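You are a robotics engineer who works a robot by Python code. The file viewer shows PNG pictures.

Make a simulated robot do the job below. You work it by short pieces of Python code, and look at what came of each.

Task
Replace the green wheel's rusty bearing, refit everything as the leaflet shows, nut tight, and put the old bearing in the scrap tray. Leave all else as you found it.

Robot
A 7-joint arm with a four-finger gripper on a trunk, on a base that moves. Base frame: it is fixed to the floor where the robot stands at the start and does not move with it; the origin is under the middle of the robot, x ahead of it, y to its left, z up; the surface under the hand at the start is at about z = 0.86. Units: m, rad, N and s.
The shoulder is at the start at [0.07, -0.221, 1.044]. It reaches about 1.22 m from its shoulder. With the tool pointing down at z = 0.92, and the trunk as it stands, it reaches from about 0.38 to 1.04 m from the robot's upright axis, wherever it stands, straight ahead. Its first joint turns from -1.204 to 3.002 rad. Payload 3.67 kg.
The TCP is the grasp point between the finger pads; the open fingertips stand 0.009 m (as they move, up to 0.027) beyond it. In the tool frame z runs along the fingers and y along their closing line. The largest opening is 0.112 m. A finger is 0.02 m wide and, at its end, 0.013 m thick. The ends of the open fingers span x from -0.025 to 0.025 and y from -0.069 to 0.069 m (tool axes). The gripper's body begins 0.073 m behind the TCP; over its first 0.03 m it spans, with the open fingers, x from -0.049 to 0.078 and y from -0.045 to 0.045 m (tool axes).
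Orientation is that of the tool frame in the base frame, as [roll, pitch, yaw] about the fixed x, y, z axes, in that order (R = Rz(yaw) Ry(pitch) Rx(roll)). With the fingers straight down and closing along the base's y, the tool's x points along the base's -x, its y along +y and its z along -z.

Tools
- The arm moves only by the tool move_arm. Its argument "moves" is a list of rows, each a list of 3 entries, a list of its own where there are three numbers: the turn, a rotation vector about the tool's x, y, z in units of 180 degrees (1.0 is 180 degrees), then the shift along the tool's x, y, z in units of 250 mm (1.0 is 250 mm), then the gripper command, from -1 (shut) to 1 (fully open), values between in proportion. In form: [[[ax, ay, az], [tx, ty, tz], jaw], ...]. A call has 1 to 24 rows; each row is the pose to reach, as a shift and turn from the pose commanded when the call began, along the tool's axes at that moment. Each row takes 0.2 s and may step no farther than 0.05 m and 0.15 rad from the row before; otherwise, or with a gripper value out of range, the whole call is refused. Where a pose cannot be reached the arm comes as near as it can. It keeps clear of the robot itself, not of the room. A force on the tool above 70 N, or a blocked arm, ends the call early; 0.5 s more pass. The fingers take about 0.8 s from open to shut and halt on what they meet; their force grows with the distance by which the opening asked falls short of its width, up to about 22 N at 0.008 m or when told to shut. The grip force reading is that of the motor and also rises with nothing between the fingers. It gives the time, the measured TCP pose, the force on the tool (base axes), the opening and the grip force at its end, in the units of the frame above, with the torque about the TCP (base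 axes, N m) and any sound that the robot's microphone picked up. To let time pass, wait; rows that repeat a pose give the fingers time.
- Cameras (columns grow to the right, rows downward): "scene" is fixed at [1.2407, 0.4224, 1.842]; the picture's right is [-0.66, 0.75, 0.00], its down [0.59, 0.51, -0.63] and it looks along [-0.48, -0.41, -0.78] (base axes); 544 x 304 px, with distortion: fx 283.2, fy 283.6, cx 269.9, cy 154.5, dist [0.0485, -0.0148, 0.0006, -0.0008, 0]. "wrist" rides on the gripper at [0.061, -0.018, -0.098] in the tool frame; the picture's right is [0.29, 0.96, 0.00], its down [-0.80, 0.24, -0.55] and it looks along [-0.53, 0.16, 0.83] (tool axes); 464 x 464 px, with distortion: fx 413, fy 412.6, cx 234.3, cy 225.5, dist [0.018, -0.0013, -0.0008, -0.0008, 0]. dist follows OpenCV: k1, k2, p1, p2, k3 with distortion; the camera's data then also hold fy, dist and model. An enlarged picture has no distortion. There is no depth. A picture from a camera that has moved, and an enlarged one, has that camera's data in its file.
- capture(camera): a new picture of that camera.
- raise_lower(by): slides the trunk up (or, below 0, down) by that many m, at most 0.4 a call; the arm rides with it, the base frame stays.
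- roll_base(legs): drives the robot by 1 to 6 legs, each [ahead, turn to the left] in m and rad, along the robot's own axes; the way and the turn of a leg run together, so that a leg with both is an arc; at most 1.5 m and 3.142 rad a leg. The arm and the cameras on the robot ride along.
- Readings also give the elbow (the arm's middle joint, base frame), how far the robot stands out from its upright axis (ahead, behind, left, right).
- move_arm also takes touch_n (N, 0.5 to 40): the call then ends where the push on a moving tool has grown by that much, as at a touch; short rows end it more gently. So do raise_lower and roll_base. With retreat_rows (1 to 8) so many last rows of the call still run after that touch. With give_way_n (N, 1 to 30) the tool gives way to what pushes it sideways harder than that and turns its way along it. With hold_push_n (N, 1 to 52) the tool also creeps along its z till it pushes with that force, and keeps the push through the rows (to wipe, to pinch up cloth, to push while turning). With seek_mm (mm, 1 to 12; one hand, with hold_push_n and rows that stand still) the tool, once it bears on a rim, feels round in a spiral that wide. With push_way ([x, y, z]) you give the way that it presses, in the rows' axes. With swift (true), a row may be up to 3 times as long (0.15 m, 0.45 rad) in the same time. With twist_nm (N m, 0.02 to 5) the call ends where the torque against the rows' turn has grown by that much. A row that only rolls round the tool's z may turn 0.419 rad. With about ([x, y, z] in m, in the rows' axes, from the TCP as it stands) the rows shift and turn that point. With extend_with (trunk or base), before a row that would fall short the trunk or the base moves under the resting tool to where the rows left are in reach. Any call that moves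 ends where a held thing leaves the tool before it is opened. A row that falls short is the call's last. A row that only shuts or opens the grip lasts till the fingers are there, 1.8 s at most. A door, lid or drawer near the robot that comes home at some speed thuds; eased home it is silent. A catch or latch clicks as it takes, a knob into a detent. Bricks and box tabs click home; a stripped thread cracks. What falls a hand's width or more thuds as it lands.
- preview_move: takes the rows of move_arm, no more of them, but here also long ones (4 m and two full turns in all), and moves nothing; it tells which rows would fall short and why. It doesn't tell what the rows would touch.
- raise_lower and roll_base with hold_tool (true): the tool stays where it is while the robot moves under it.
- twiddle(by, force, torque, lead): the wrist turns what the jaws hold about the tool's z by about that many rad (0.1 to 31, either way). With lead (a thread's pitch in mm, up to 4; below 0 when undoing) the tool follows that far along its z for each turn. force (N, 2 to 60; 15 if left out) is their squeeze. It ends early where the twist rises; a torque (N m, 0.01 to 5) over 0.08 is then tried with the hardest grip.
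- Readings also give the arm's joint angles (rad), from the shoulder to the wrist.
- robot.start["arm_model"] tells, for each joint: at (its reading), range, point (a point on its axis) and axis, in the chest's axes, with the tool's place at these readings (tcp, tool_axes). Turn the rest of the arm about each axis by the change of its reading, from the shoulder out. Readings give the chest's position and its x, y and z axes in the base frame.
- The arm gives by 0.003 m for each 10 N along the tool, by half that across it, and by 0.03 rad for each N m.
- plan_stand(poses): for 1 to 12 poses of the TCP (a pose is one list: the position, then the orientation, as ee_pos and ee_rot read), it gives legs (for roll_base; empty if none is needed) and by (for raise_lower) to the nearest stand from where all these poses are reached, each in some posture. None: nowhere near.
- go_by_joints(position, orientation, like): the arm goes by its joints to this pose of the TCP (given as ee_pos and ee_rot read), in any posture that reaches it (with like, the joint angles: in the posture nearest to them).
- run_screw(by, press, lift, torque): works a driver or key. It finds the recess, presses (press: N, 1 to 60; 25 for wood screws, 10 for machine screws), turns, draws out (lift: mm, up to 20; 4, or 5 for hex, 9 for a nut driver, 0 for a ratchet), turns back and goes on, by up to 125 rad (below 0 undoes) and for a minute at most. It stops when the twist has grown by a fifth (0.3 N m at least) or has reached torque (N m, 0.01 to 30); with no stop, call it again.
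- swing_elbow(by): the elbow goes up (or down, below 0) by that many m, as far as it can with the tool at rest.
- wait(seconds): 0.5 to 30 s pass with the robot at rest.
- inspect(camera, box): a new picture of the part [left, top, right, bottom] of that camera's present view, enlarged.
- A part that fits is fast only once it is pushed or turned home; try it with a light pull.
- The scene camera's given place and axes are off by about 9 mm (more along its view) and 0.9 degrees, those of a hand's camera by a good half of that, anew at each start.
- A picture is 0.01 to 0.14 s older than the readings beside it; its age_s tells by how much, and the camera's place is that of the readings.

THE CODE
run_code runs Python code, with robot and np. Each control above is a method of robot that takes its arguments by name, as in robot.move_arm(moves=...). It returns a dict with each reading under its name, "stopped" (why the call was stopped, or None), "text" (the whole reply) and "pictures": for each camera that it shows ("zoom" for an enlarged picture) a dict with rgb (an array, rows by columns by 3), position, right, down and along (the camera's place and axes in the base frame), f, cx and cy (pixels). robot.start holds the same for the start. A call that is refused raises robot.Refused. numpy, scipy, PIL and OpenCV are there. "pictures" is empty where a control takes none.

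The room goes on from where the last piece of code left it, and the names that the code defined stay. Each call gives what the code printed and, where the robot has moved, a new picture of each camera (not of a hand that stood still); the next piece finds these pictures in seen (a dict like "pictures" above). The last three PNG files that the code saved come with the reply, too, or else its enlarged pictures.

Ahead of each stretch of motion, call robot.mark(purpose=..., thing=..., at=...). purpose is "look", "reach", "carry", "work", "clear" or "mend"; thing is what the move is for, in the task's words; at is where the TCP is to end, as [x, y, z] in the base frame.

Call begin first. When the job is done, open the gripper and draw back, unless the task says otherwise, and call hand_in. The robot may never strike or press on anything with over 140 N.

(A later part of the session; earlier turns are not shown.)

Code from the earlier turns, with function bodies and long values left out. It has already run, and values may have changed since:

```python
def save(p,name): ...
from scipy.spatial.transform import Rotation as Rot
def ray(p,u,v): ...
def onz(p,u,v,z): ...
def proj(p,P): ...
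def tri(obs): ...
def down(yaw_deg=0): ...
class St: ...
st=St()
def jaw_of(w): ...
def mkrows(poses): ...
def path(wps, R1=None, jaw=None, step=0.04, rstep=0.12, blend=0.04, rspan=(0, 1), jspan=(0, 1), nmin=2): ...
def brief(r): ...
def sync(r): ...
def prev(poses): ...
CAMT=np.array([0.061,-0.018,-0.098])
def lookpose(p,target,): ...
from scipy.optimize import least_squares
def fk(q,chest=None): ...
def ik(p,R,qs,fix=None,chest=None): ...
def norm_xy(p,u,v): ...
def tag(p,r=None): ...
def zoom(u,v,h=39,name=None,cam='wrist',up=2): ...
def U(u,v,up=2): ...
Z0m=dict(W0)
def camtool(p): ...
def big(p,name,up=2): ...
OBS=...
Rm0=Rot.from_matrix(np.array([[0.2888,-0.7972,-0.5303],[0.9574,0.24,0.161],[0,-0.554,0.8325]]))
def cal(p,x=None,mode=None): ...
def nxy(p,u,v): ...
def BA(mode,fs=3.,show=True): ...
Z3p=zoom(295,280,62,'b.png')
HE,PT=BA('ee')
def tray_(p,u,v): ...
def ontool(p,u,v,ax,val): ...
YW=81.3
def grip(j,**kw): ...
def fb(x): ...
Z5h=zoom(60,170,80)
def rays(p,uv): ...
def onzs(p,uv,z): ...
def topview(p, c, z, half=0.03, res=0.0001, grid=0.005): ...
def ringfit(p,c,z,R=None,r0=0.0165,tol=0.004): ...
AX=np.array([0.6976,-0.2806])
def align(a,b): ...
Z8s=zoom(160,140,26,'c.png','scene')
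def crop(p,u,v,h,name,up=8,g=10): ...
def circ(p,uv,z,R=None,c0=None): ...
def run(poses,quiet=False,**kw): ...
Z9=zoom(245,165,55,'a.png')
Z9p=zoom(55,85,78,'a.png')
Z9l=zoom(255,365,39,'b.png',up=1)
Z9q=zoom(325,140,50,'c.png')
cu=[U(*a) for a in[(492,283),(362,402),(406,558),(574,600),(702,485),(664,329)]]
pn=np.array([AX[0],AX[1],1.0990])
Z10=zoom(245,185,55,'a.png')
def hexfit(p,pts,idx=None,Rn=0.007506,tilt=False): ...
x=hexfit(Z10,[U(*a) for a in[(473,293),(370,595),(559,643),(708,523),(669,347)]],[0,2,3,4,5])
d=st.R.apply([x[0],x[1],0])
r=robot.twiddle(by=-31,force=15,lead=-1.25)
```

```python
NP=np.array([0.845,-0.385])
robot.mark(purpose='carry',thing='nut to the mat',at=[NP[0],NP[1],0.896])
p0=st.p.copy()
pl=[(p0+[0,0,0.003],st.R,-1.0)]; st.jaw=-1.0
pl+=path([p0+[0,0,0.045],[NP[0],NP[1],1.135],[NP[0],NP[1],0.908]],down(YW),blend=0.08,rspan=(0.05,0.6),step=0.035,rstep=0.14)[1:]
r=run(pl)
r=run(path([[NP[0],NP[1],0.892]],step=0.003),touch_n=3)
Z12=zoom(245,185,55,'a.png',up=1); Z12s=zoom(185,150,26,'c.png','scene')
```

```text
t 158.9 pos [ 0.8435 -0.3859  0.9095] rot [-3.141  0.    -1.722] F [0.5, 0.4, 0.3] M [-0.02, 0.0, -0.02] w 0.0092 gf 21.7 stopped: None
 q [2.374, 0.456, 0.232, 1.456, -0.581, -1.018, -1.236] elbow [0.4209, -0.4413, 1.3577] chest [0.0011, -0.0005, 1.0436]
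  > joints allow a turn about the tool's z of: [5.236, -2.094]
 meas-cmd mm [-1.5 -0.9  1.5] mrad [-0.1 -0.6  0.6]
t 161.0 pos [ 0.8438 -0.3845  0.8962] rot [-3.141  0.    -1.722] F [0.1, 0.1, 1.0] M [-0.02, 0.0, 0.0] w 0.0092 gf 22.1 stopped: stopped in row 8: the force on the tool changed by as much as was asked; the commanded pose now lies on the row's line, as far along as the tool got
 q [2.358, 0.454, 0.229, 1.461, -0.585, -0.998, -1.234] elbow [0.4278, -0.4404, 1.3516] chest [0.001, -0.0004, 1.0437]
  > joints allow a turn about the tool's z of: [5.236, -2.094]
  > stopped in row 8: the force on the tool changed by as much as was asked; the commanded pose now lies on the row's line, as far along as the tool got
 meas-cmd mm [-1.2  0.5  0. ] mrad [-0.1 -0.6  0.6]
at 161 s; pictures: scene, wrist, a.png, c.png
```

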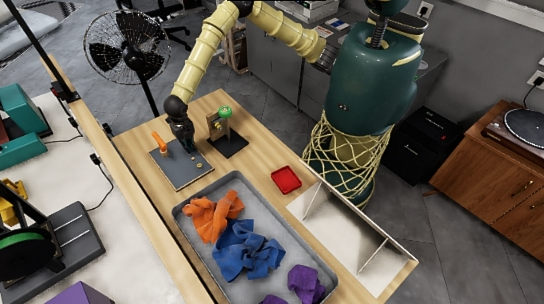

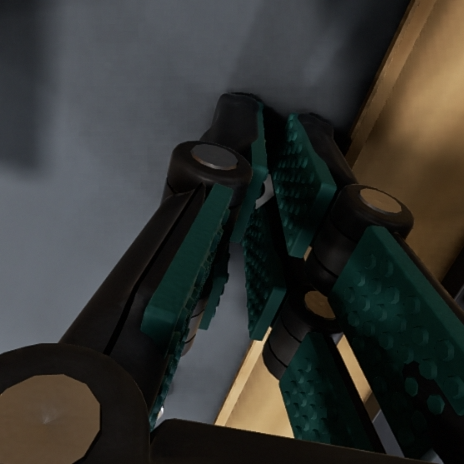

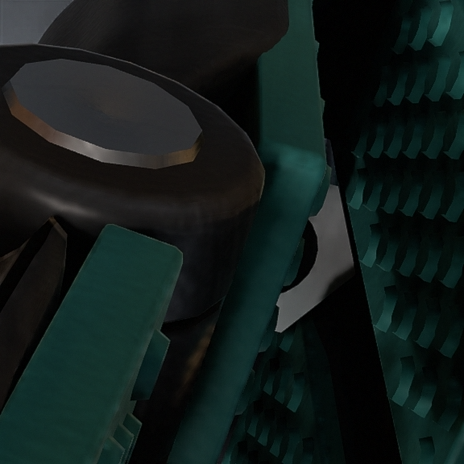

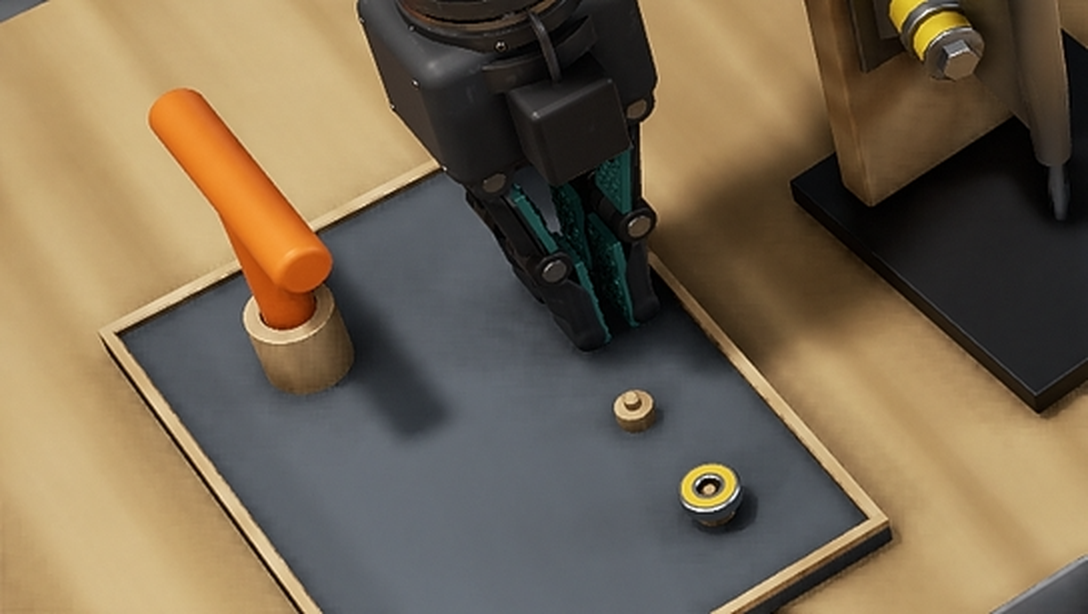

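```python
st.p=st.p+[-0.0012,-0.0001,0.0004]; PNUT=st.p.copy()
robot.mark(purpose='clear',thing='nut',at=[st.p[0],st.p[1],0.95])
r=grip(jaw_of(0.024),quiet=True)
Z13=zoom(245,185,55,'b.png')
pw=np.array([AX[0],AX[1],1.0745])
robot.mark(purpose='reach',thing='green wheel',at=pw.tolist())
r=run(path([[st.p[0],st.p[1],1.15],[AX[0],AX[1],1.16],[AX[0],AX[1],1.105]],down(YW),jaw=jaw_of(0.076),blend=0.09,jspan=(0.2,0.75),step=0.035))
Z14=zoom(250,170,80,'a.png'); Z14s=zoom(226,108,26,'c.png','scene')
```

```text
t 165.4 pos [ 0.6965 -0.2802  1.1046] rot [-3.141  0.002 -1.722] F [0.0, 1.4, 0.6] M [-0.05, 0.03, 0.01] w 0.0755 gf 0.0 stopped: None
 q [2.801, 0.403, 0.26, 1.77, -0.501, -1.164, -1.077] elbow [0.2646, -0.4156, 1.4846] chest [0.0008, -0.0003, 1.0437]
  > joints allow a turn about the tool's z of: [2.967, -2.269]
 meas-cmd mm [-1.1  0.4 -0.4] mrad [ 1.9 -0.9  0.6]
at 165 s; pictures: scene, wrist, b.png, a.png, c.png
```

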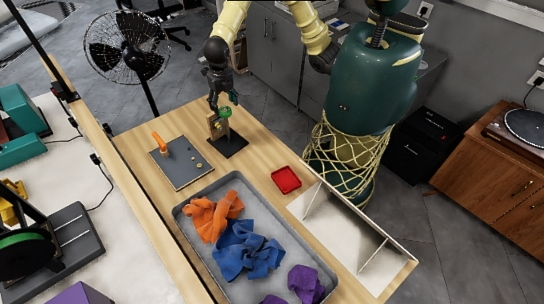

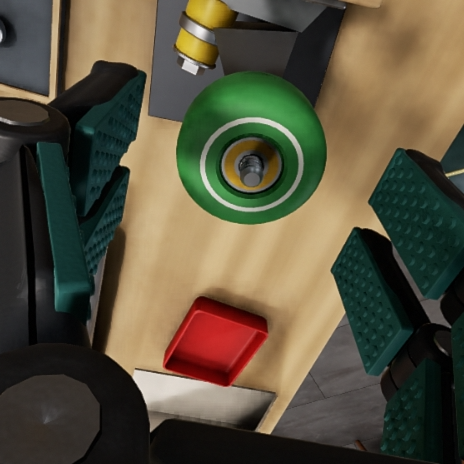

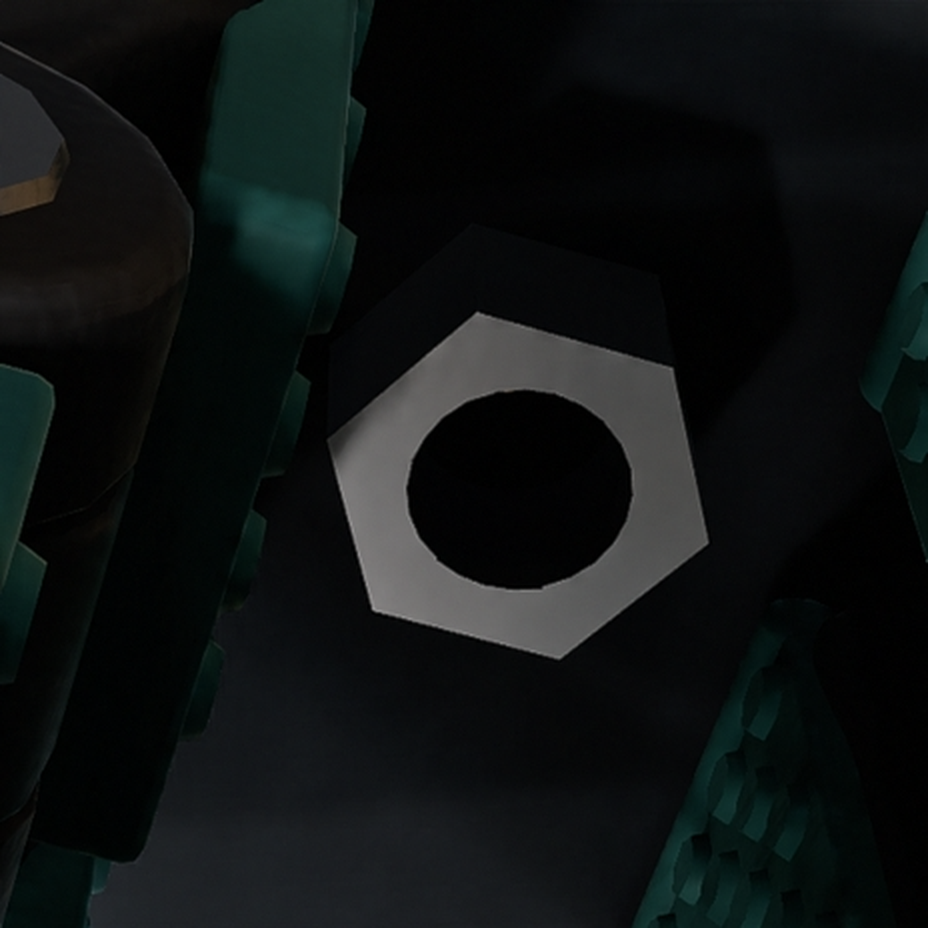

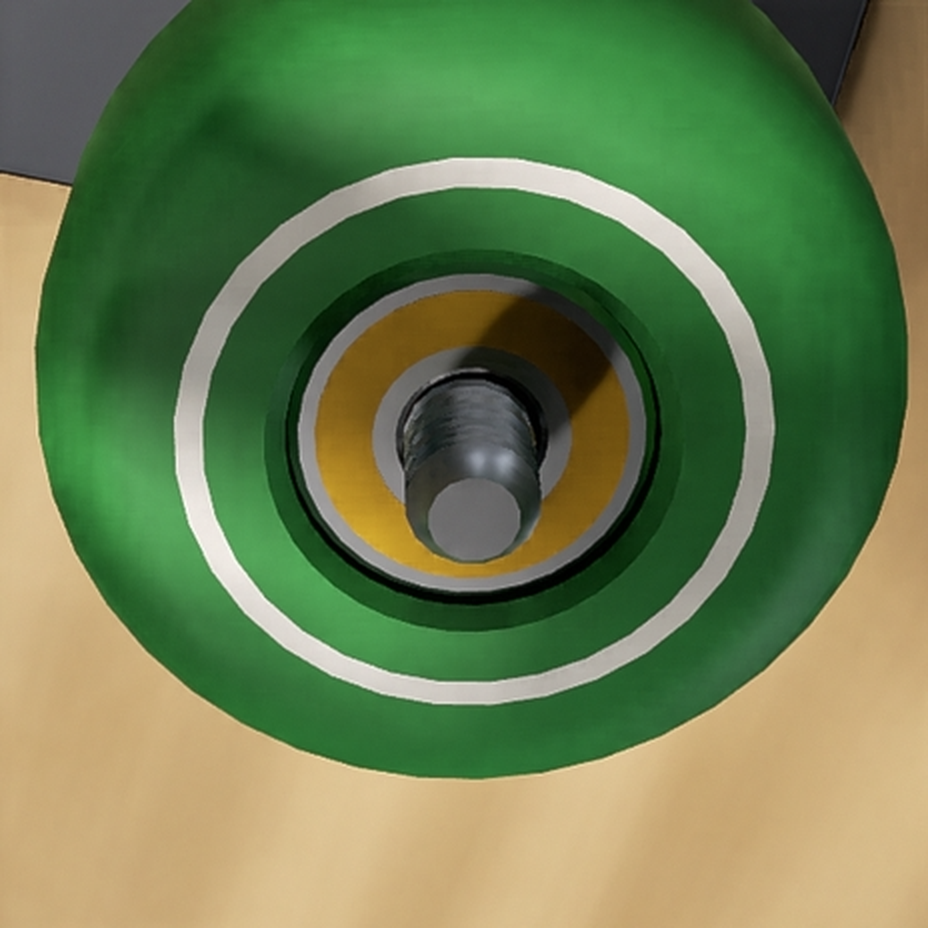

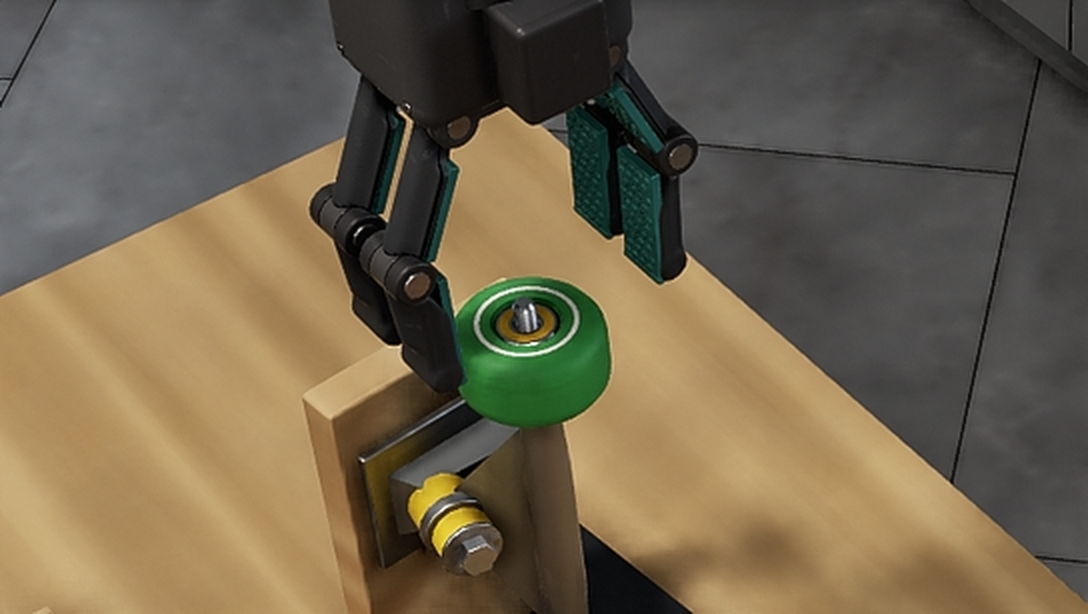

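```python
xn=hexfit(Z13,[U(*a) for a in[(478,311),(327,440),(373,610),(560,659),(709,542),(673,367)]])
def toolcam(p):
    q=dict(p); Rc=(Rm0*Rot.from_rotvec(HE[3:6])).as_matrix(); q.update(position=CAMT+HE[:3],right=Rc[:,0],down=Rc[:,1],along=Rc[:,2]); return q
def tring(p,R=0.01692,z0=0.034):
    q=toolcam(p); im=p['rgb'].astype(int); m=(im.min(2)>90)&(im.max(2)-im.min(2)<30); v,u=np.nonzero(m); uv=np.c_[u,v]; x=np.array([0,0,z0])
    for t in(0.003,0.002,0.0015,0.0013):
        k=abs(np.linalg.norm(onzs(q,uv,x[2])[:,:2]-x[:2],axis=1)-R)<t
        s=least_squares(lambda x:(np.linalg.norm(onzs(q,uv[k],x[2])[:,:2]-x[:2],axis=1)-R)*1000/(x[2]+0.095)*0.13,x); x=s.x
    print('ring mm',x*1000,k.sum(),s.fun.std()); return x
from scipy.ndimage import map_coordinates
def edgecirc(p,uv,z,R,span=0.0006,arc=(0,360),sign=0,chan=None,show=None):
    # circle in a plane of the tool frame, from subpixel edges; uv = rough centre pixel
    q=toolcam(p); c=onzs(q,[uv],z)[0][:2]; im=p['rgb'].astype(float); g=im.mean(2) if chan is None else im@np.array(chan,float)
    for it in range(3):
        E=[]
        for a in np.radians(np.arange(arc[0],arc[1],4)):
            rr=R+np.linspace(-span,span,41); P=np.c_[c[0]+rr*np.cos(a),c[1]+rr*np.sin(a),np.full(41,z)]; D=P-q['position']; zz=D@q['along']
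            uu=q['cx']+q['f']*(D@q['right'])/zz; vv=q['cy']+q['f']*(D@q['down'])/zz
            s=np.gradient(map_coordinates(g,[vv,uu],order=3,mode='nearest',prefilter=False)); s=abs(s) if sign==0 else s*sign; k=s.argmax(); E.append(P[k,:2])
        E=np.array(E); s=least_squares(lambda x:np.linalg.norm(E-x[:2],axis=1)-x[2],np.r_[c,R],loss='cauchy',f_scale=0.00005); c,R=s.x[:2],s.x[2]
    print('circle mm',c*1000,'z',z*1000,'R',round(R*1000,3),'med res',round(np.median(abs(s.fun))*1000,3)); return np.r_[c,z],R
def rescale(c,R,Rtrue):
    o=CAMT+HE[:3]; return o+(c-o)*Rtrue/R
xw=tring(Z14)
edgecirc(Z14,U(473,520),xw[2]-0.009,0.0024,sign=-1); edgecirc(Z14,U(473,437),xw[2]+0.0015,0.0093,chan=[1,0,-1],sign=-1); edgecirc(Z14,U(473,437),xw[2]+0.0015,0.0058,chan=[1,0,-1],sign=1,arc=(-130,90))
print(Z14['tp']+Z14['tR'].apply(xw))
W14=tag(seen['wrist']); Z14t=zoom(216,341,60)
```

```text
hex centre mm [-0.0883 -0.1629 20.2914] corner deg 30.47180394562139 tilt [] rms 0.026164747115962252
ring mm [ 0.2003  0.3142 35.0351] 11780 0.48959553745027473
circle mm [0.0627 0.0441] z 26.0351165313526 R 2.588 med res 0.003
circle mm [0.1814 0.2744] z 36.5351165313526 R 9.403 med res 0.002
circle mm [0.1473 0.2686] z 36.5351165313526 R 5.985 med res 0.001
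[ 0.6962 -0.2803  1.0696]
at 165 s; pictures: 141_zoom.png
```

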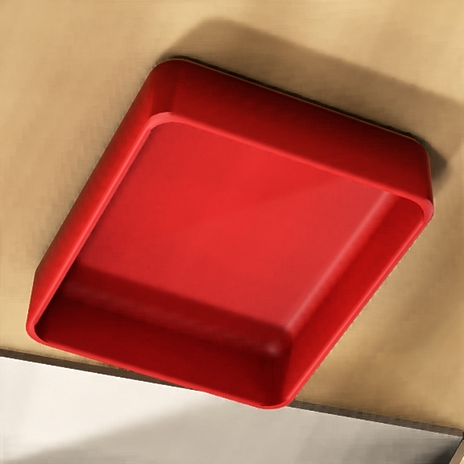

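```python
st.p=st.p-st.R.apply([0.0002,0.0003,0])
pl=path([pw],jaw=jaw_of(0.066),step=0.012)
r=run(pl+[(pw,st.R,-1.0)])
Z15=zoom(245,225,90); 
robot.mark(purpose='carry',thing='green wheel, off the axle',at=[AX[0],AX[1],1.125])
r=run(path([pw+[0,0,0.05]],step=0.006),touch_n=15)
Z16=zoom(245,225,90,'a.png'); Z16s=zoom(226,108,26,'c.png','scene')
```

```text
t 167.4 pos [ 0.696  -0.2806  1.0736] rot [ 3.139  0.006 -1.722] F [0.2, -0.1, 1.4] M [-0.01, -0.01, 0.0] w 0.0527 gf 21.6 stopped: None
 q [2.779, 0.405, 0.248, 1.805, -0.515, -1.107, -1.066] elbow [0.2759, -0.4188, 1.4812] chest [0.0009, -0.0003, 1.0437]
  > joints allow a turn about the tool's z of: [2.967, -2.269]
 meas-cmd mm [-1.6  0.  -0.9] mrad [6.3 1.7 0.6]
t 170.4 pos [ 0.6977 -0.2797  1.1236] rot [ 3.139  0.006 -1.722] F [-0.2, 0.1, -0.4] M [-0.01, -0.02, 0.02] w 0.0527 gf 22.0 stopped: None
 q [2.815, 0.4, 0.264, 1.747, -0.485, -1.199, -1.087] elbow [0.2563, -0.4149, 1.4899] chest [0.001, -0.0004, 1.0437]
  > joints allow a turn about the tool's z of: [2.967, -2.269]
 meas-cmd mm [ 0.1  0.9 -0.9] mrad [6.3 1.7 0.6]
at 170 s; pictures: scene, wrist, a.png, c.png
```

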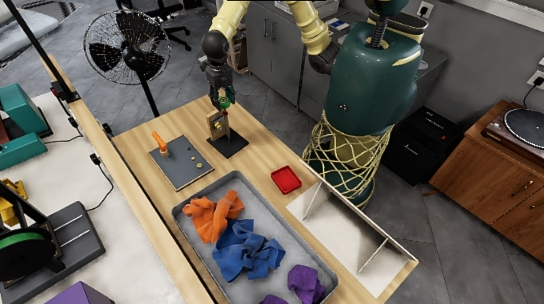

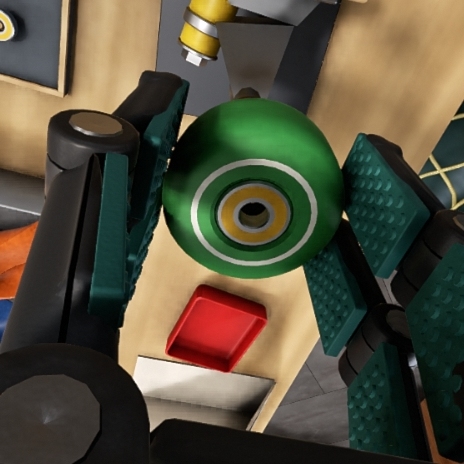

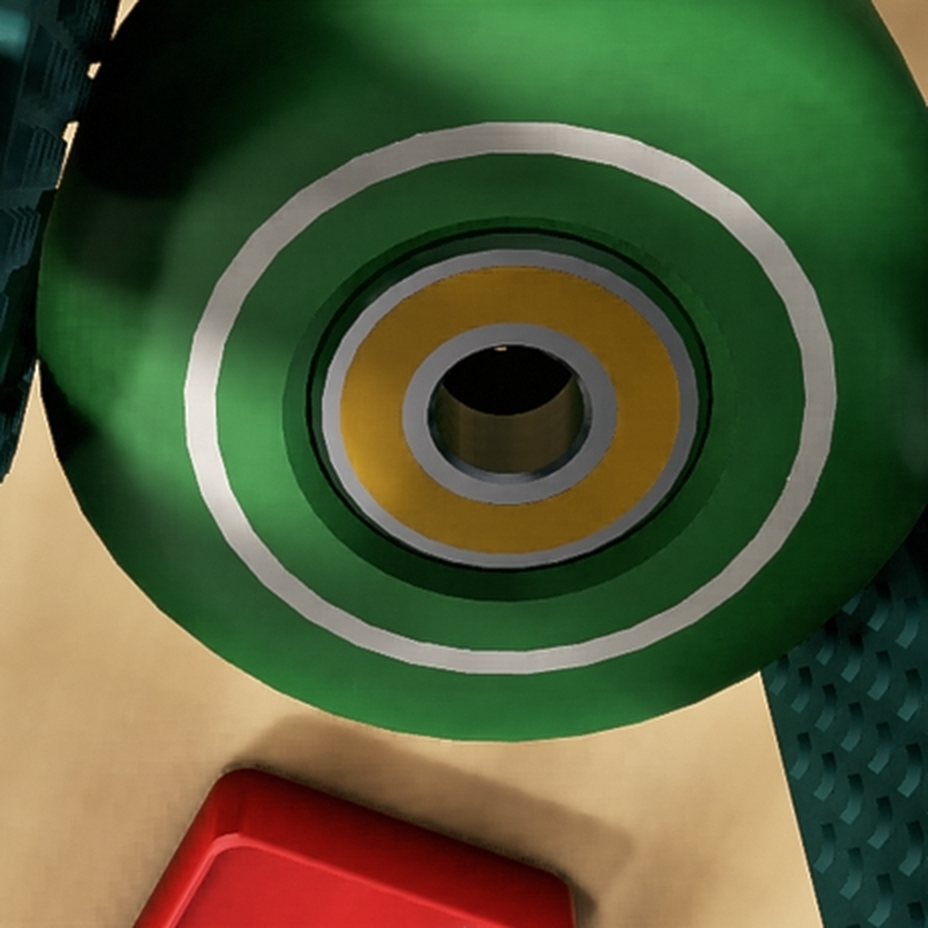

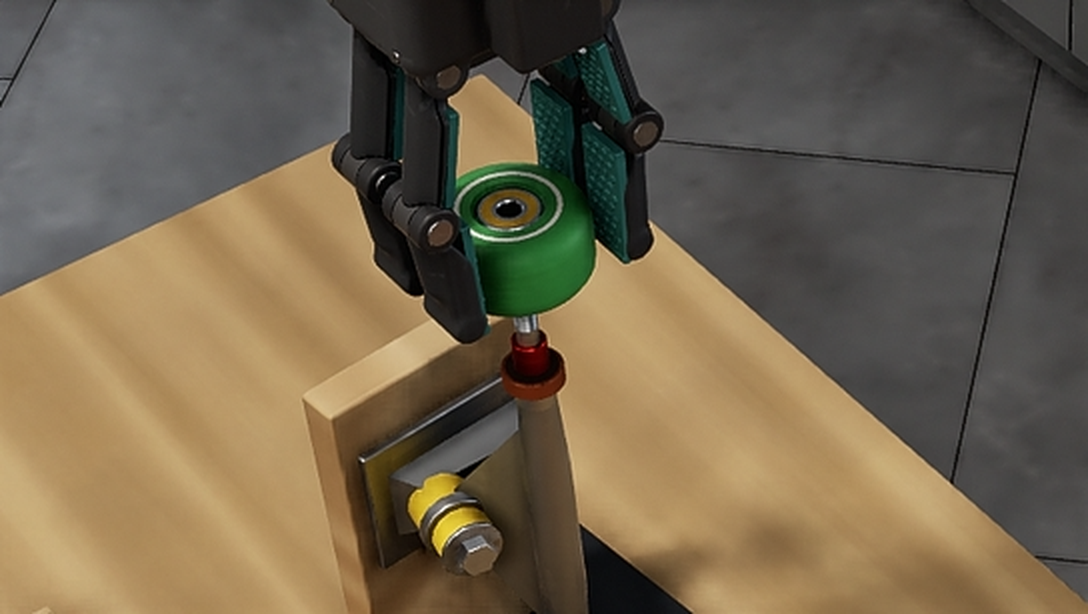

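```python
xh=tring(Z16,z0=0.0045); tring(Z15,z0=0.0045); edgecirc(Z16,U(510,412),xh[2]+0.0015,0.0094,chan=[1,0,-1],sign=-1)
WP=np.array([0.958,-0.285])
robot.mark(purpose='carry',thing='green wheel to the mat',at=[WP[0],WP[1],0.90])
r=run(path([st.p+[0.01,0,0.015],[0.80,-0.283,1.13],[WP[0],WP[1],1.02],[WP[0],WP[1],0.912]],blend=0.08,step=0.03))
r=run(path([[WP[0],WP[1],0.895]],step=0.003),touch_n=3)
Z17s=zoom(185,160,26,'c.png','scene')
```

```text
ring mm [-0.3704 -0.0472  3.9669] 12833 0.6385205389709425
ring mm [-0.366  -0.0435  3.9524] 12862 0.6397005962164748
circle mm [-0.9572  0.2201] z 5.466861868369935 R 9.412 med res 0.002
t 174.4 pos [ 0.9577 -0.2857  0.9126] rot [ 3.141  0.    -1.722] F [-0.1, 0.4, -0.8] M [-0.01, -0.03, 0.0] w 0.0527 gf 21.5 stopped: None
 q [2.159, 0.269, 0.34, 1.086, -0.473, -1.159, -1.243] elbow [0.5063, -0.3498, 1.2971] chest [0.0011, -0.0003, 1.0436]
  > joints allow a turn about the tool's z of: [4.887, -1.92]
 meas-cmd mm [-0.3 -0.7  0.6] mrad [0.1 0.6 0.6]
t 176.3 pos [ 0.9585 -0.286   0.9002] rot [ 3.141  0.    -1.722] F [0.1, 0.1, -1.3] M [0.0, -0.02, 0.0] w 0.0527 gf 21.9 stopped: stopped in row 7: the force on the tool changed by as much as was asked; the commanded pose now lies on the row's line, as far along as the tool got
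 q [2.15, 0.269, 0.337, 1.091, -0.473, -1.143, -1.241] elbow [0.5107, -0.3466, 1.2918] chest [0.0011, -0.0004, 1.0436]
  > joints allow a turn about the tool's z of: [4.887, -1.92]
  > stopped in row 7: the force on the tool changed by as much as was asked; the commanded pose now lies on the row's line, as far along as the tool got
 meas-cmd mm [ 0.5    -1.      0.0292] mrad [0.1 0.6 0.6]
at 176 s; pictures: scene, wrist, c.png
```

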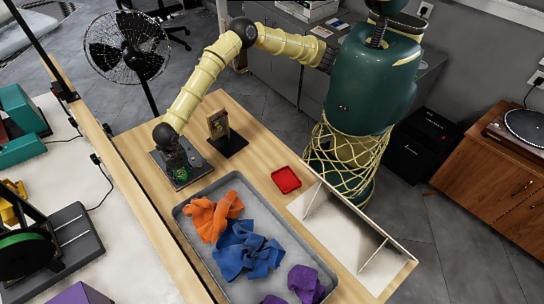

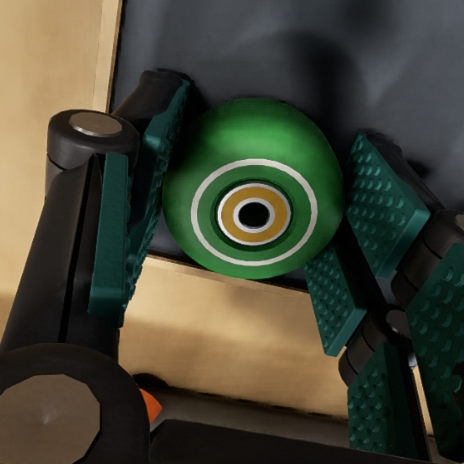

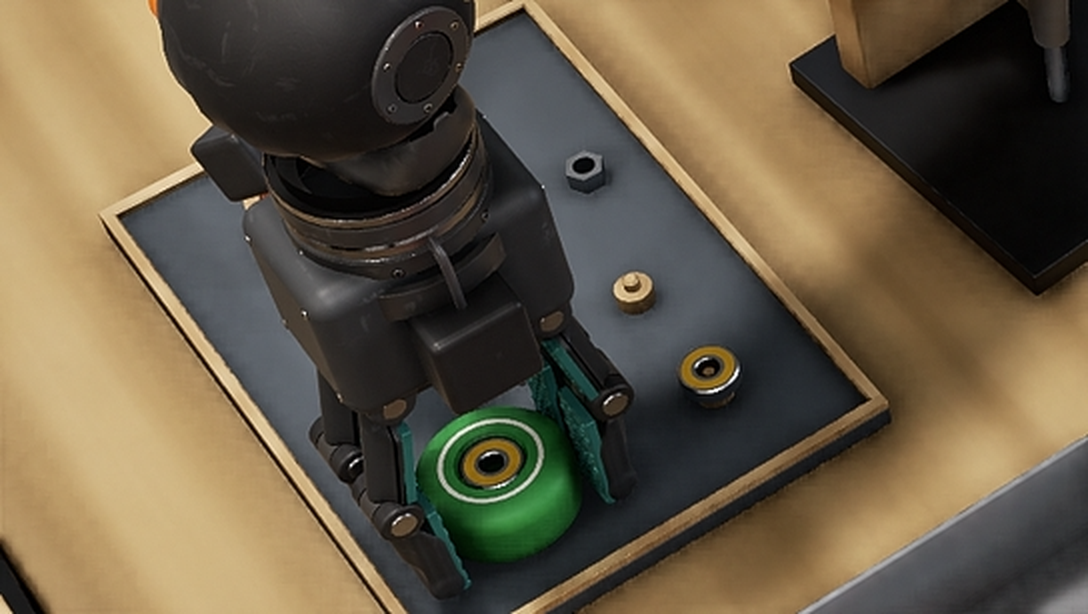

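```python
PWH=st.p.copy()
robot.mark(purpose='clear',thing='green wheel',at=[WP[0],WP[1],0.96])
r=grip(jaw_of(0.07),quiet=True); Z18=zoom(245,225,90); xr=tring(Z18,z0=0.0045)
ps=np.array([AX[0],AX[1],1.0805])
robot.mark(purpose='reach',thing='red spacer',at=ps.tolist())
r=run(path([[WP[0],WP[1],1.03],[0.80,-0.283,1.15],[AX[0],AX[1],1.15],[AX[0],AX[1],1.112]],jaw=jaw_of(0.03),blend=0.08,jspan=(0.25,0.8),step=0.035))
Z19=zoom(250,135,50,'a.png'); Z19s=zoom(226,108,26,'c.png','scene')
```

```text
ring mm [-0.2225 -0.3547  4.2421] 13158 0.6521163900698929
t 180.9 pos [ 0.6975 -0.2821  1.1117] rot [ 3.137  0.001 -1.723] F [0.2, 0.9, -0.2] M [0.03, 0.03, -0.02] w 0.0299 gf 0.0 stopped: None
 q [2.806, 0.394, 0.253, 1.761, -0.489, -1.175, -1.087] elbow [0.2594, -0.4131, 1.4884] chest [0.0012, -0.0004, 1.0439]
  > joints allow a turn about the tool's z of: [2.967, -2.269]
 meas-cmd mm [-0.1 -1.5 -0.3] mrad [ 1.7  4.4 -0.4]
at 181 s; pictures: scene, wrist, a.png, c.png
```

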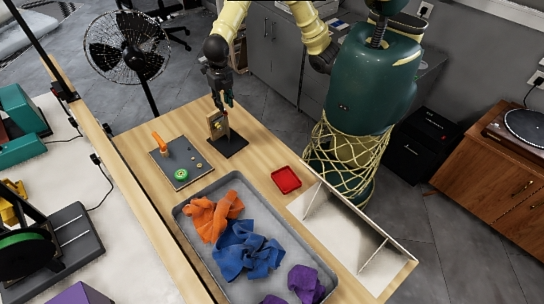

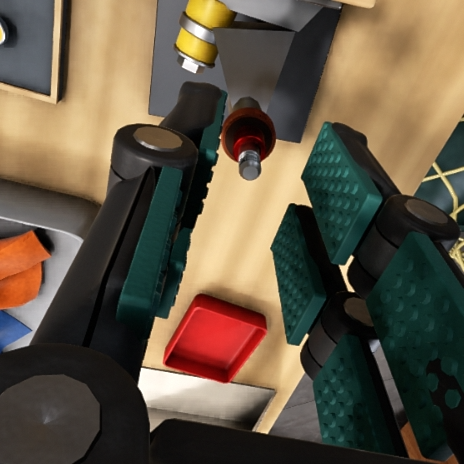

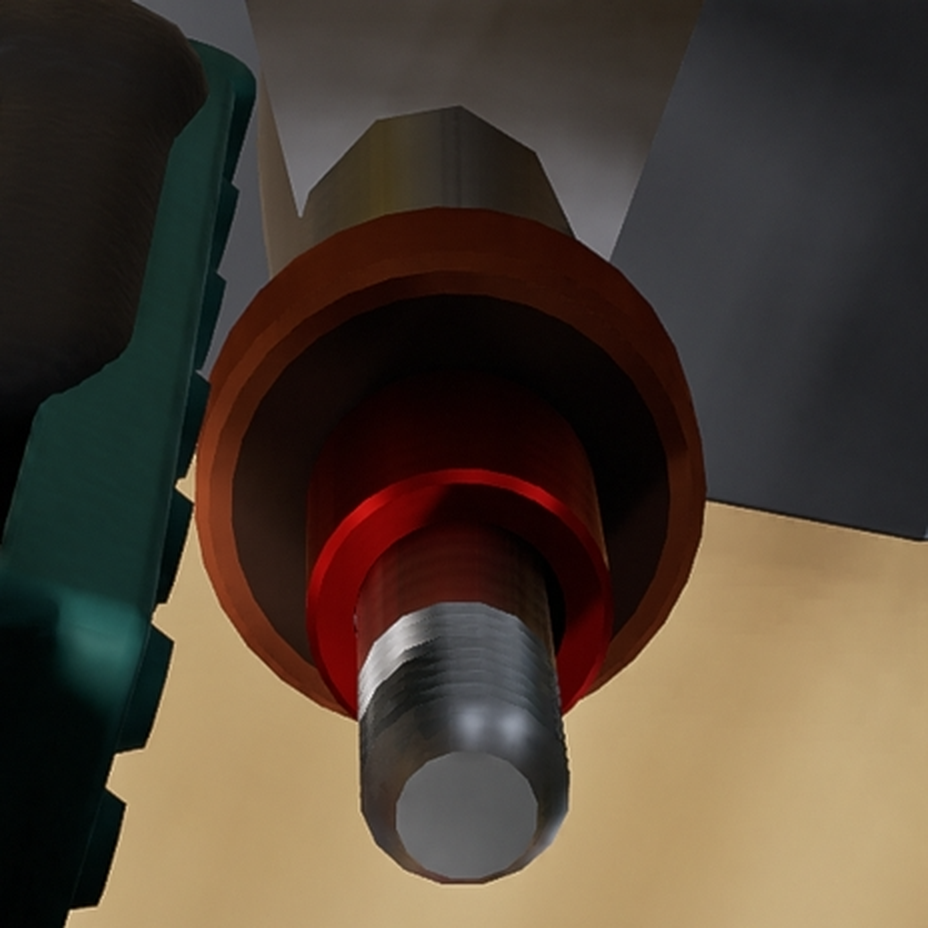

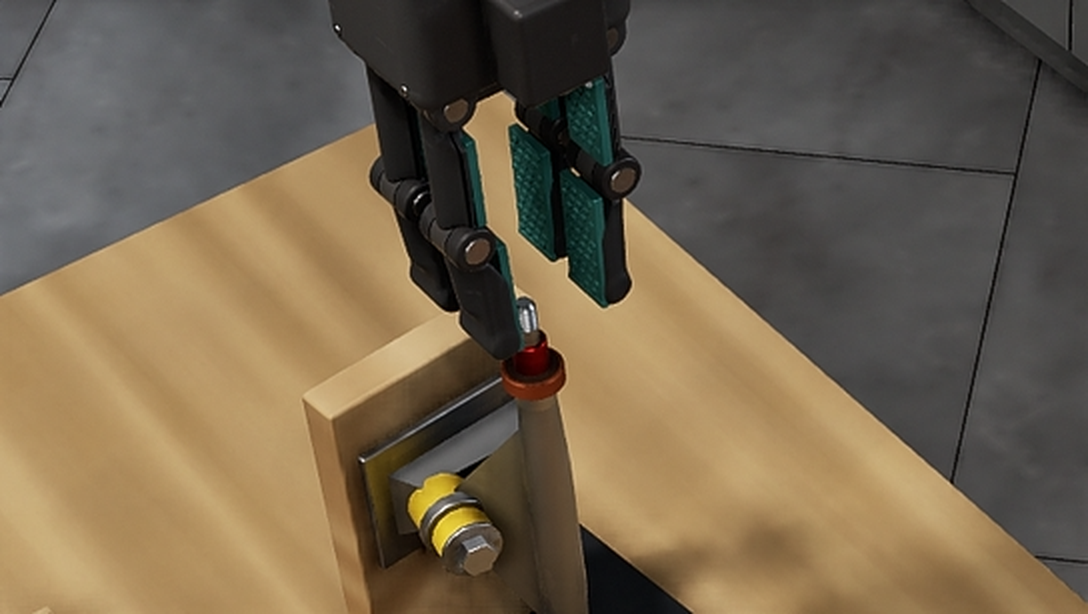

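```python
ca,Ra=edgecirc(Z19,U(466,815),0.0338,0.0026,sign=-1)
def tcirc(p,uv,z,R=None):
    P=onzs(toolcam(p),uv,z)[:,:2]; s=least_squares(lambda x:np.linalg.norm(P-x[:2],axis=1)-(R or x[2]),np.r_[0,0,0.006]); return s.x[:2]*1000,round(float(R or s.x[2])*1000,2),round(float(s.fun.std())*1000,3)
sp=[U(*a) for a in[(308,612),(320,555),(380,487),(460,467),(540,490),(598,552),(612,615),(590,690),(335,693)]]
sh=[U(*a) for a in[(232,510),(255,410),(360,313),(450,293),(545,312),(640,408),(669,505),(645,597),(275,630)]]
for z in(0.049,0.050,0.051,0.052): print('spacer',z,tcirc(Z19,sp,z))
for z in(0.059,0.060,0.061,0.062): print('shield',z,tcirc(Z19,sh,z))
print([ontool(Z19,*U(*a),2,0.037) for a in[(360,780),(570,780)]],[ontool(Z19,*U(*a),2,0.0505) for a in[(354,620),(565,615)]])
```

```text
circle mm [-1.3142  0.2628] z 33.8 R 2.626 med res 0.001
spacer 0.049 (array([0.1825, 0.0524]), 6.14, 0.085)
spacer 0.05 (array([-0.2156,  0.2122]), 6.18, 0.086)
spacer 0.051 (array([-0.6138,  0.372 ]), 6.23, 0.086)
spacer 0.052 (array([-1.012 ,  0.5318]), 6.27, 0.087)
shield 0.059 (array([ 0.6221, -0.2149]), 9.24, 0.094)
shield 0.06 (array([ 0.2527, -0.0672]), 9.3, 0.095)
shield 0.061 (array([-0.1168,  0.0805]), 9.36, 0.095)
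shield 0.062 (array([-0.4862,  0.2282]), 9.42, 0.096)
[array([-0.0025, -0.0035,  0.037 ]), array([-0.0003,  0.0041,  0.037 ])] [array([-0.0019, -0.0038,  0.0505]), array([0.0007, 0.0044, 0.0505])]
at 181 s; pictures: none, as the robot has not moved
```

```python
W19=tag(seen['wrist'])
ps=np.array([AX[0],AX[1],1.080]); st.p=st.p-st.R.apply([-0.0006,0.0001,0])
robot.mark(purpose='reach',thing='red spacer',at=ps.tolist())
r=run(path([ps],jaw=jaw_of(0.02),step=0.01))
Z20=zoom(250,205,55,'b.png')
r=grip(-1.0)
Z21=zoom(250,205,55,'a.png'); Z21s=zoom(226,108,26,'c.png','scene')
```

```text
t 182.2 pos [ 0.6973 -0.281   1.0802] rot [ 3.135  0.001 -1.722] F [0.5, 0.1, 0.0] M [-0.02, -0.02, -0.02] w 0.0214 gf 0.1 stopped: None
 q [2.782, 0.394, 0.243, 1.796, -0.503, -1.117, -1.077] elbow [0.2716, -0.4148, 1.4838] chest [0.0009, -0.0003, 1.0439]
  > joints allow a turn about the tool's z of: [2.967, -2.269]
 meas-cmd mm [-0.3 -0.4  0.2] mrad [2.  6.4 0.6]
t 182.8 pos [ 0.6973 -0.282   1.0803] rot [ 3.137  0.003 -1.722] F [-0.2, -0.7, 0.3] M [0.0, 0.0, 0.04] w 0.0058 gf 20.5 stopped: None
 q [2.784, 0.394, 0.243, 1.794, -0.503, -1.119, -1.077] elbow [0.2709, -0.4161, 1.4862] chest [0.001, -0.0003, 1.0439]
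  > mean force: [-0.29, 0.0, -0.18]
  > joints allow a turn about the tool's z of: [2.967, -2.269]
 meas-cmd mm [-0.3 -1.4  0.3] mrad [3.7 4.1 0.6]
at 183 s; pictures: scene, wrist, b.png, a.png, c.png
```

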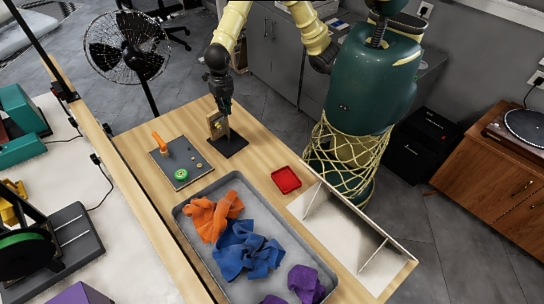

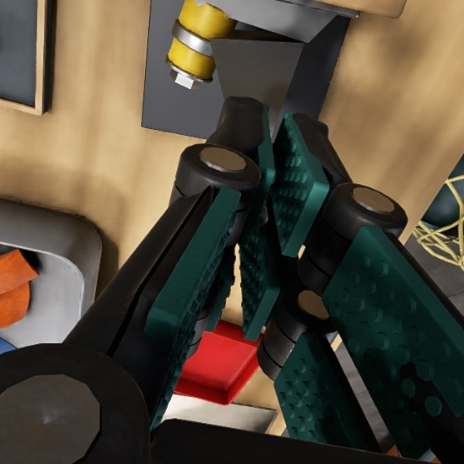

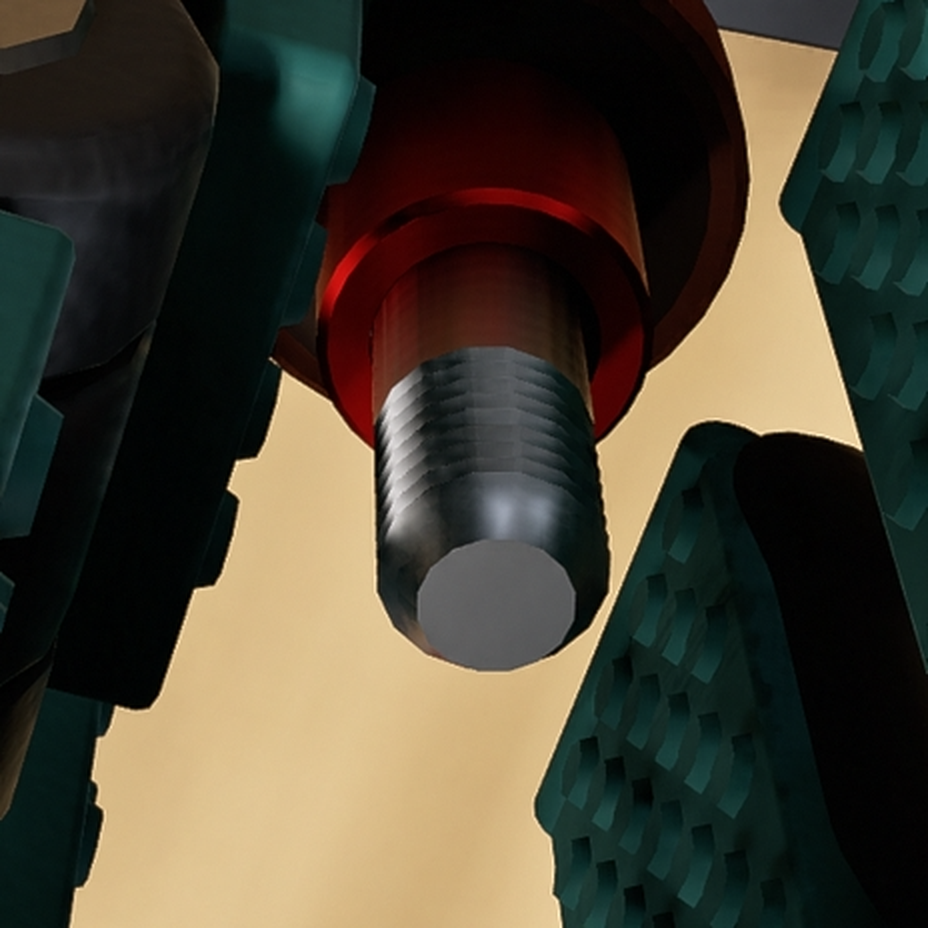

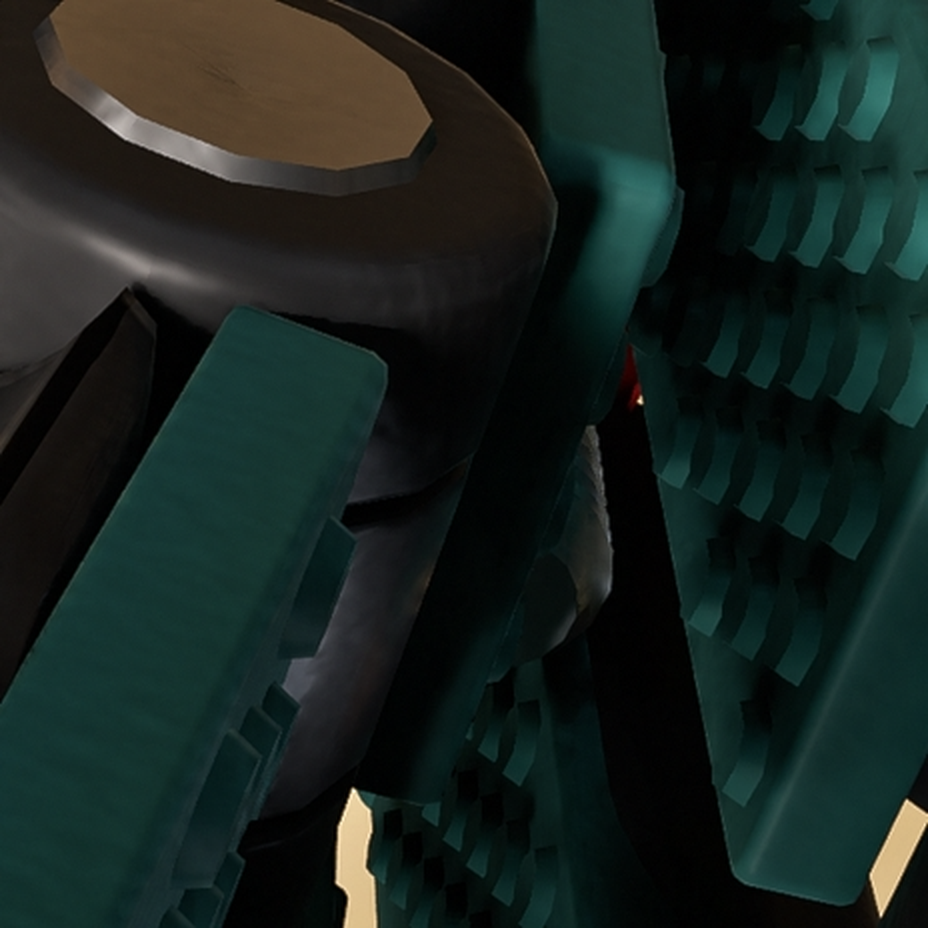

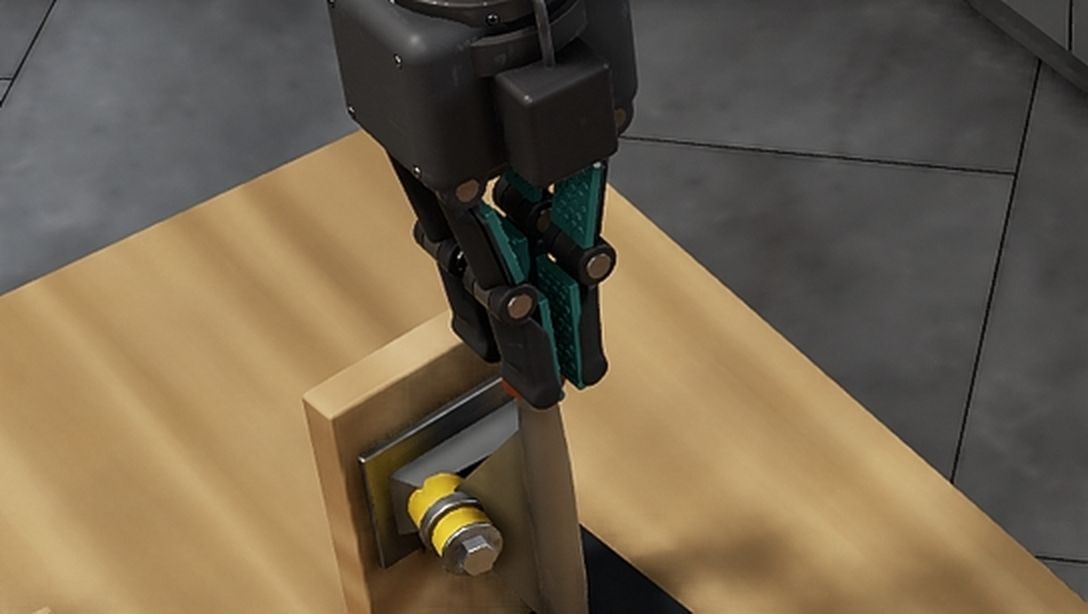

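```python
edgecirc(Z20,U(496,605),0.0015,0.0026,sign=-1)
robot.mark(purpose='carry',thing='red spacer to the free peg',at=[0.868,-0.325,0.905])
r=run(path([ps+[0,0,0.036]],step=0.006),touch_n=8)
Z22s=zoom(226,108,26,'c.png','scene'); Z22=zoom(250,150,55,'a.png',up=1); W22=tag(robot.capture(camera='wrist')['pictures']['wrist']); Z22k=zoom(200,60,55)
for Z in(Z9,Z9p,Z9l,Z9q): Z['tp']=np.array([0.6986,-0.2817,1.1184])
OBS['peg']=[(Z0m,*U(856,682,3)),(Z3p,*U(517,176)),(Z9p,*U(64,206)),(Z17s,*U(633,286))]
OBS['pin']=[(Z3p,*U(524,207)),(Z9p,*U(44,215)),(Z17s,*U(631,278))]
OBS['bear']+=[(Z9p,*U(196,646)),(Z17s,*U(709,368))]; OBS['matA']+=[(Z9p,*U(620,890)),(Z17s,*U(890,405))]
OBS['leafA'].append((Z9l,212,261)); OBS['plateA'].append((Z9q,*U(534,205)))
OBS['axle']+=[(Z9,*U(534,452)),(Z10,*U(518,481)),(Z14,*U(473,520)),(Z19,*U(466,815)),(Z20,*U(496,605))]
OBS['matB']+=[(Z5h,*U(105,51)),(Z8s,*U(817,230))]; OBS['matC']+=[(Z5h,*U(21,866)),(Z8s,*U(387,449))]
OBS['nutm']=[(Z13,*U(520,489)),(Z17s,*U(585,166))]
HE2,PT=BA('ee'); print(HE)
```

```text
circle mm [-0.6336 -0.0834] z 1.5 R 2.64 med res 0.037
t 185.0 pos [ 0.6968 -0.28    1.1156] rot [ 3.137  0.003 -1.722] F [0.2, -0.3, -0.3] M [0.0, -0.02, -0.01] w 0.0053 gf 20.9 stopped: None
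 q [2.808, 0.398, 0.262, 1.756, -0.49, -1.187, -1.084] elbow [0.2602, -0.4143, 1.49] chest [0.0009, -0.0003, 1.0433]
  > joints allow a turn about the tool's z of: [2.793, -2.269]
 meas-cmd mm [-0.8  0.6 -0.4] mrad [3.7 4.1 0.6]
ee cost 29.6 n 81 x [-0.003  -0.0049  0.0031  0.0039 -0.0043  0.0056 -0.0064 -0.0079 -0.0035  0.0032  0.01   -0.0153] 
 sd [0.0005 0.0004 0.0006 0.0015 0.0015 0.0013]
   axle [ 0.6975 -0.2804  1.078 ] [0.0004 0.0005 0.001 ] [0.6 1.8 1.5 0.7 4.1 2.5 1.  0.7]
   nutA [ 0.6933 -0.2859  1.0764] [0.0006 0.0007 0.0016] [0.6 0.5]
   nutB [ 0.7007 -0.2865  1.0767] [0.0006 0.0008 0.0017] [0.4 0.3]
   bear [ 0.8766 -0.2712  0.8819] [0.0005 0.0006 0.001 ] [0.1 1.3 1.  0.9 0.2 0.4]
   matA [ 0.8393 -0.2195  0.8708] [0.0005 0.0006 0.0011] [0.1 1.1 0.2 0.9 0.8 0.2]
   matB [ 0.8005 -0.4767  0.8702] [0.0009 0.0009 0.0018] [0.6 0.3 0.3 0.2]
   matC [ 0.9775 -0.5037  0.8705] [0.0013 0.001  0.0018] [0.8 0.9 0.9 0.5]
   matD [ 1.015  -0.2494  0.8699] [0.0015 0.0013 0.0019] [0. 0.]
   plateA [ 0.6367 -0.2133  0.8713] [0.0006 0.0008 0.0019] [0.4 0.3 0.6 0.5]
   board [ 0.7444 -0.3359  1.0226] [0.0009 0.0005 0.002 ] [0.2 0.2]
   leafA [0.7771 0.1158 0.8623] [0.0008 0.0009 0.0014] [1.5 0.6 1.5 1.1]
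   peg [ 0.8682 -0.3257  0.8751] [0.0005 0.0006 0.001 ] [0.4 0.2 0.1 0.4]
   Tmid [ 0.9319 -0.4373  0.9622] [0.0017 0.001  0.0018] [0.  0.1]
   TA [ 0.9254 -0.4851  0.9617] [0.0017 0.001  0.0019] [0.2 0.5]
   TB [ 0.9384 -0.3882  0.9633] [0.0016 0.0011 0.0018] [0.3 0.6]
   pin [ 0.8684 -0.3257  0.8805] [0.0006 0.0006 0.0011] [0.1 0.1 0.2]
   nutm [ 0.8438 -0.3848  0.8758] [0.0006 0.0011 0.0021] [0.1 0.2]
[-0.0035 -0.0049  0.0031  0.0058 -0.003   0.0059 -0.0068 -0.0079 -0.0058  0.0039  0.0102 -0.0149]
at 185 s; pictures: scene, wrist, c.png, a.png
```

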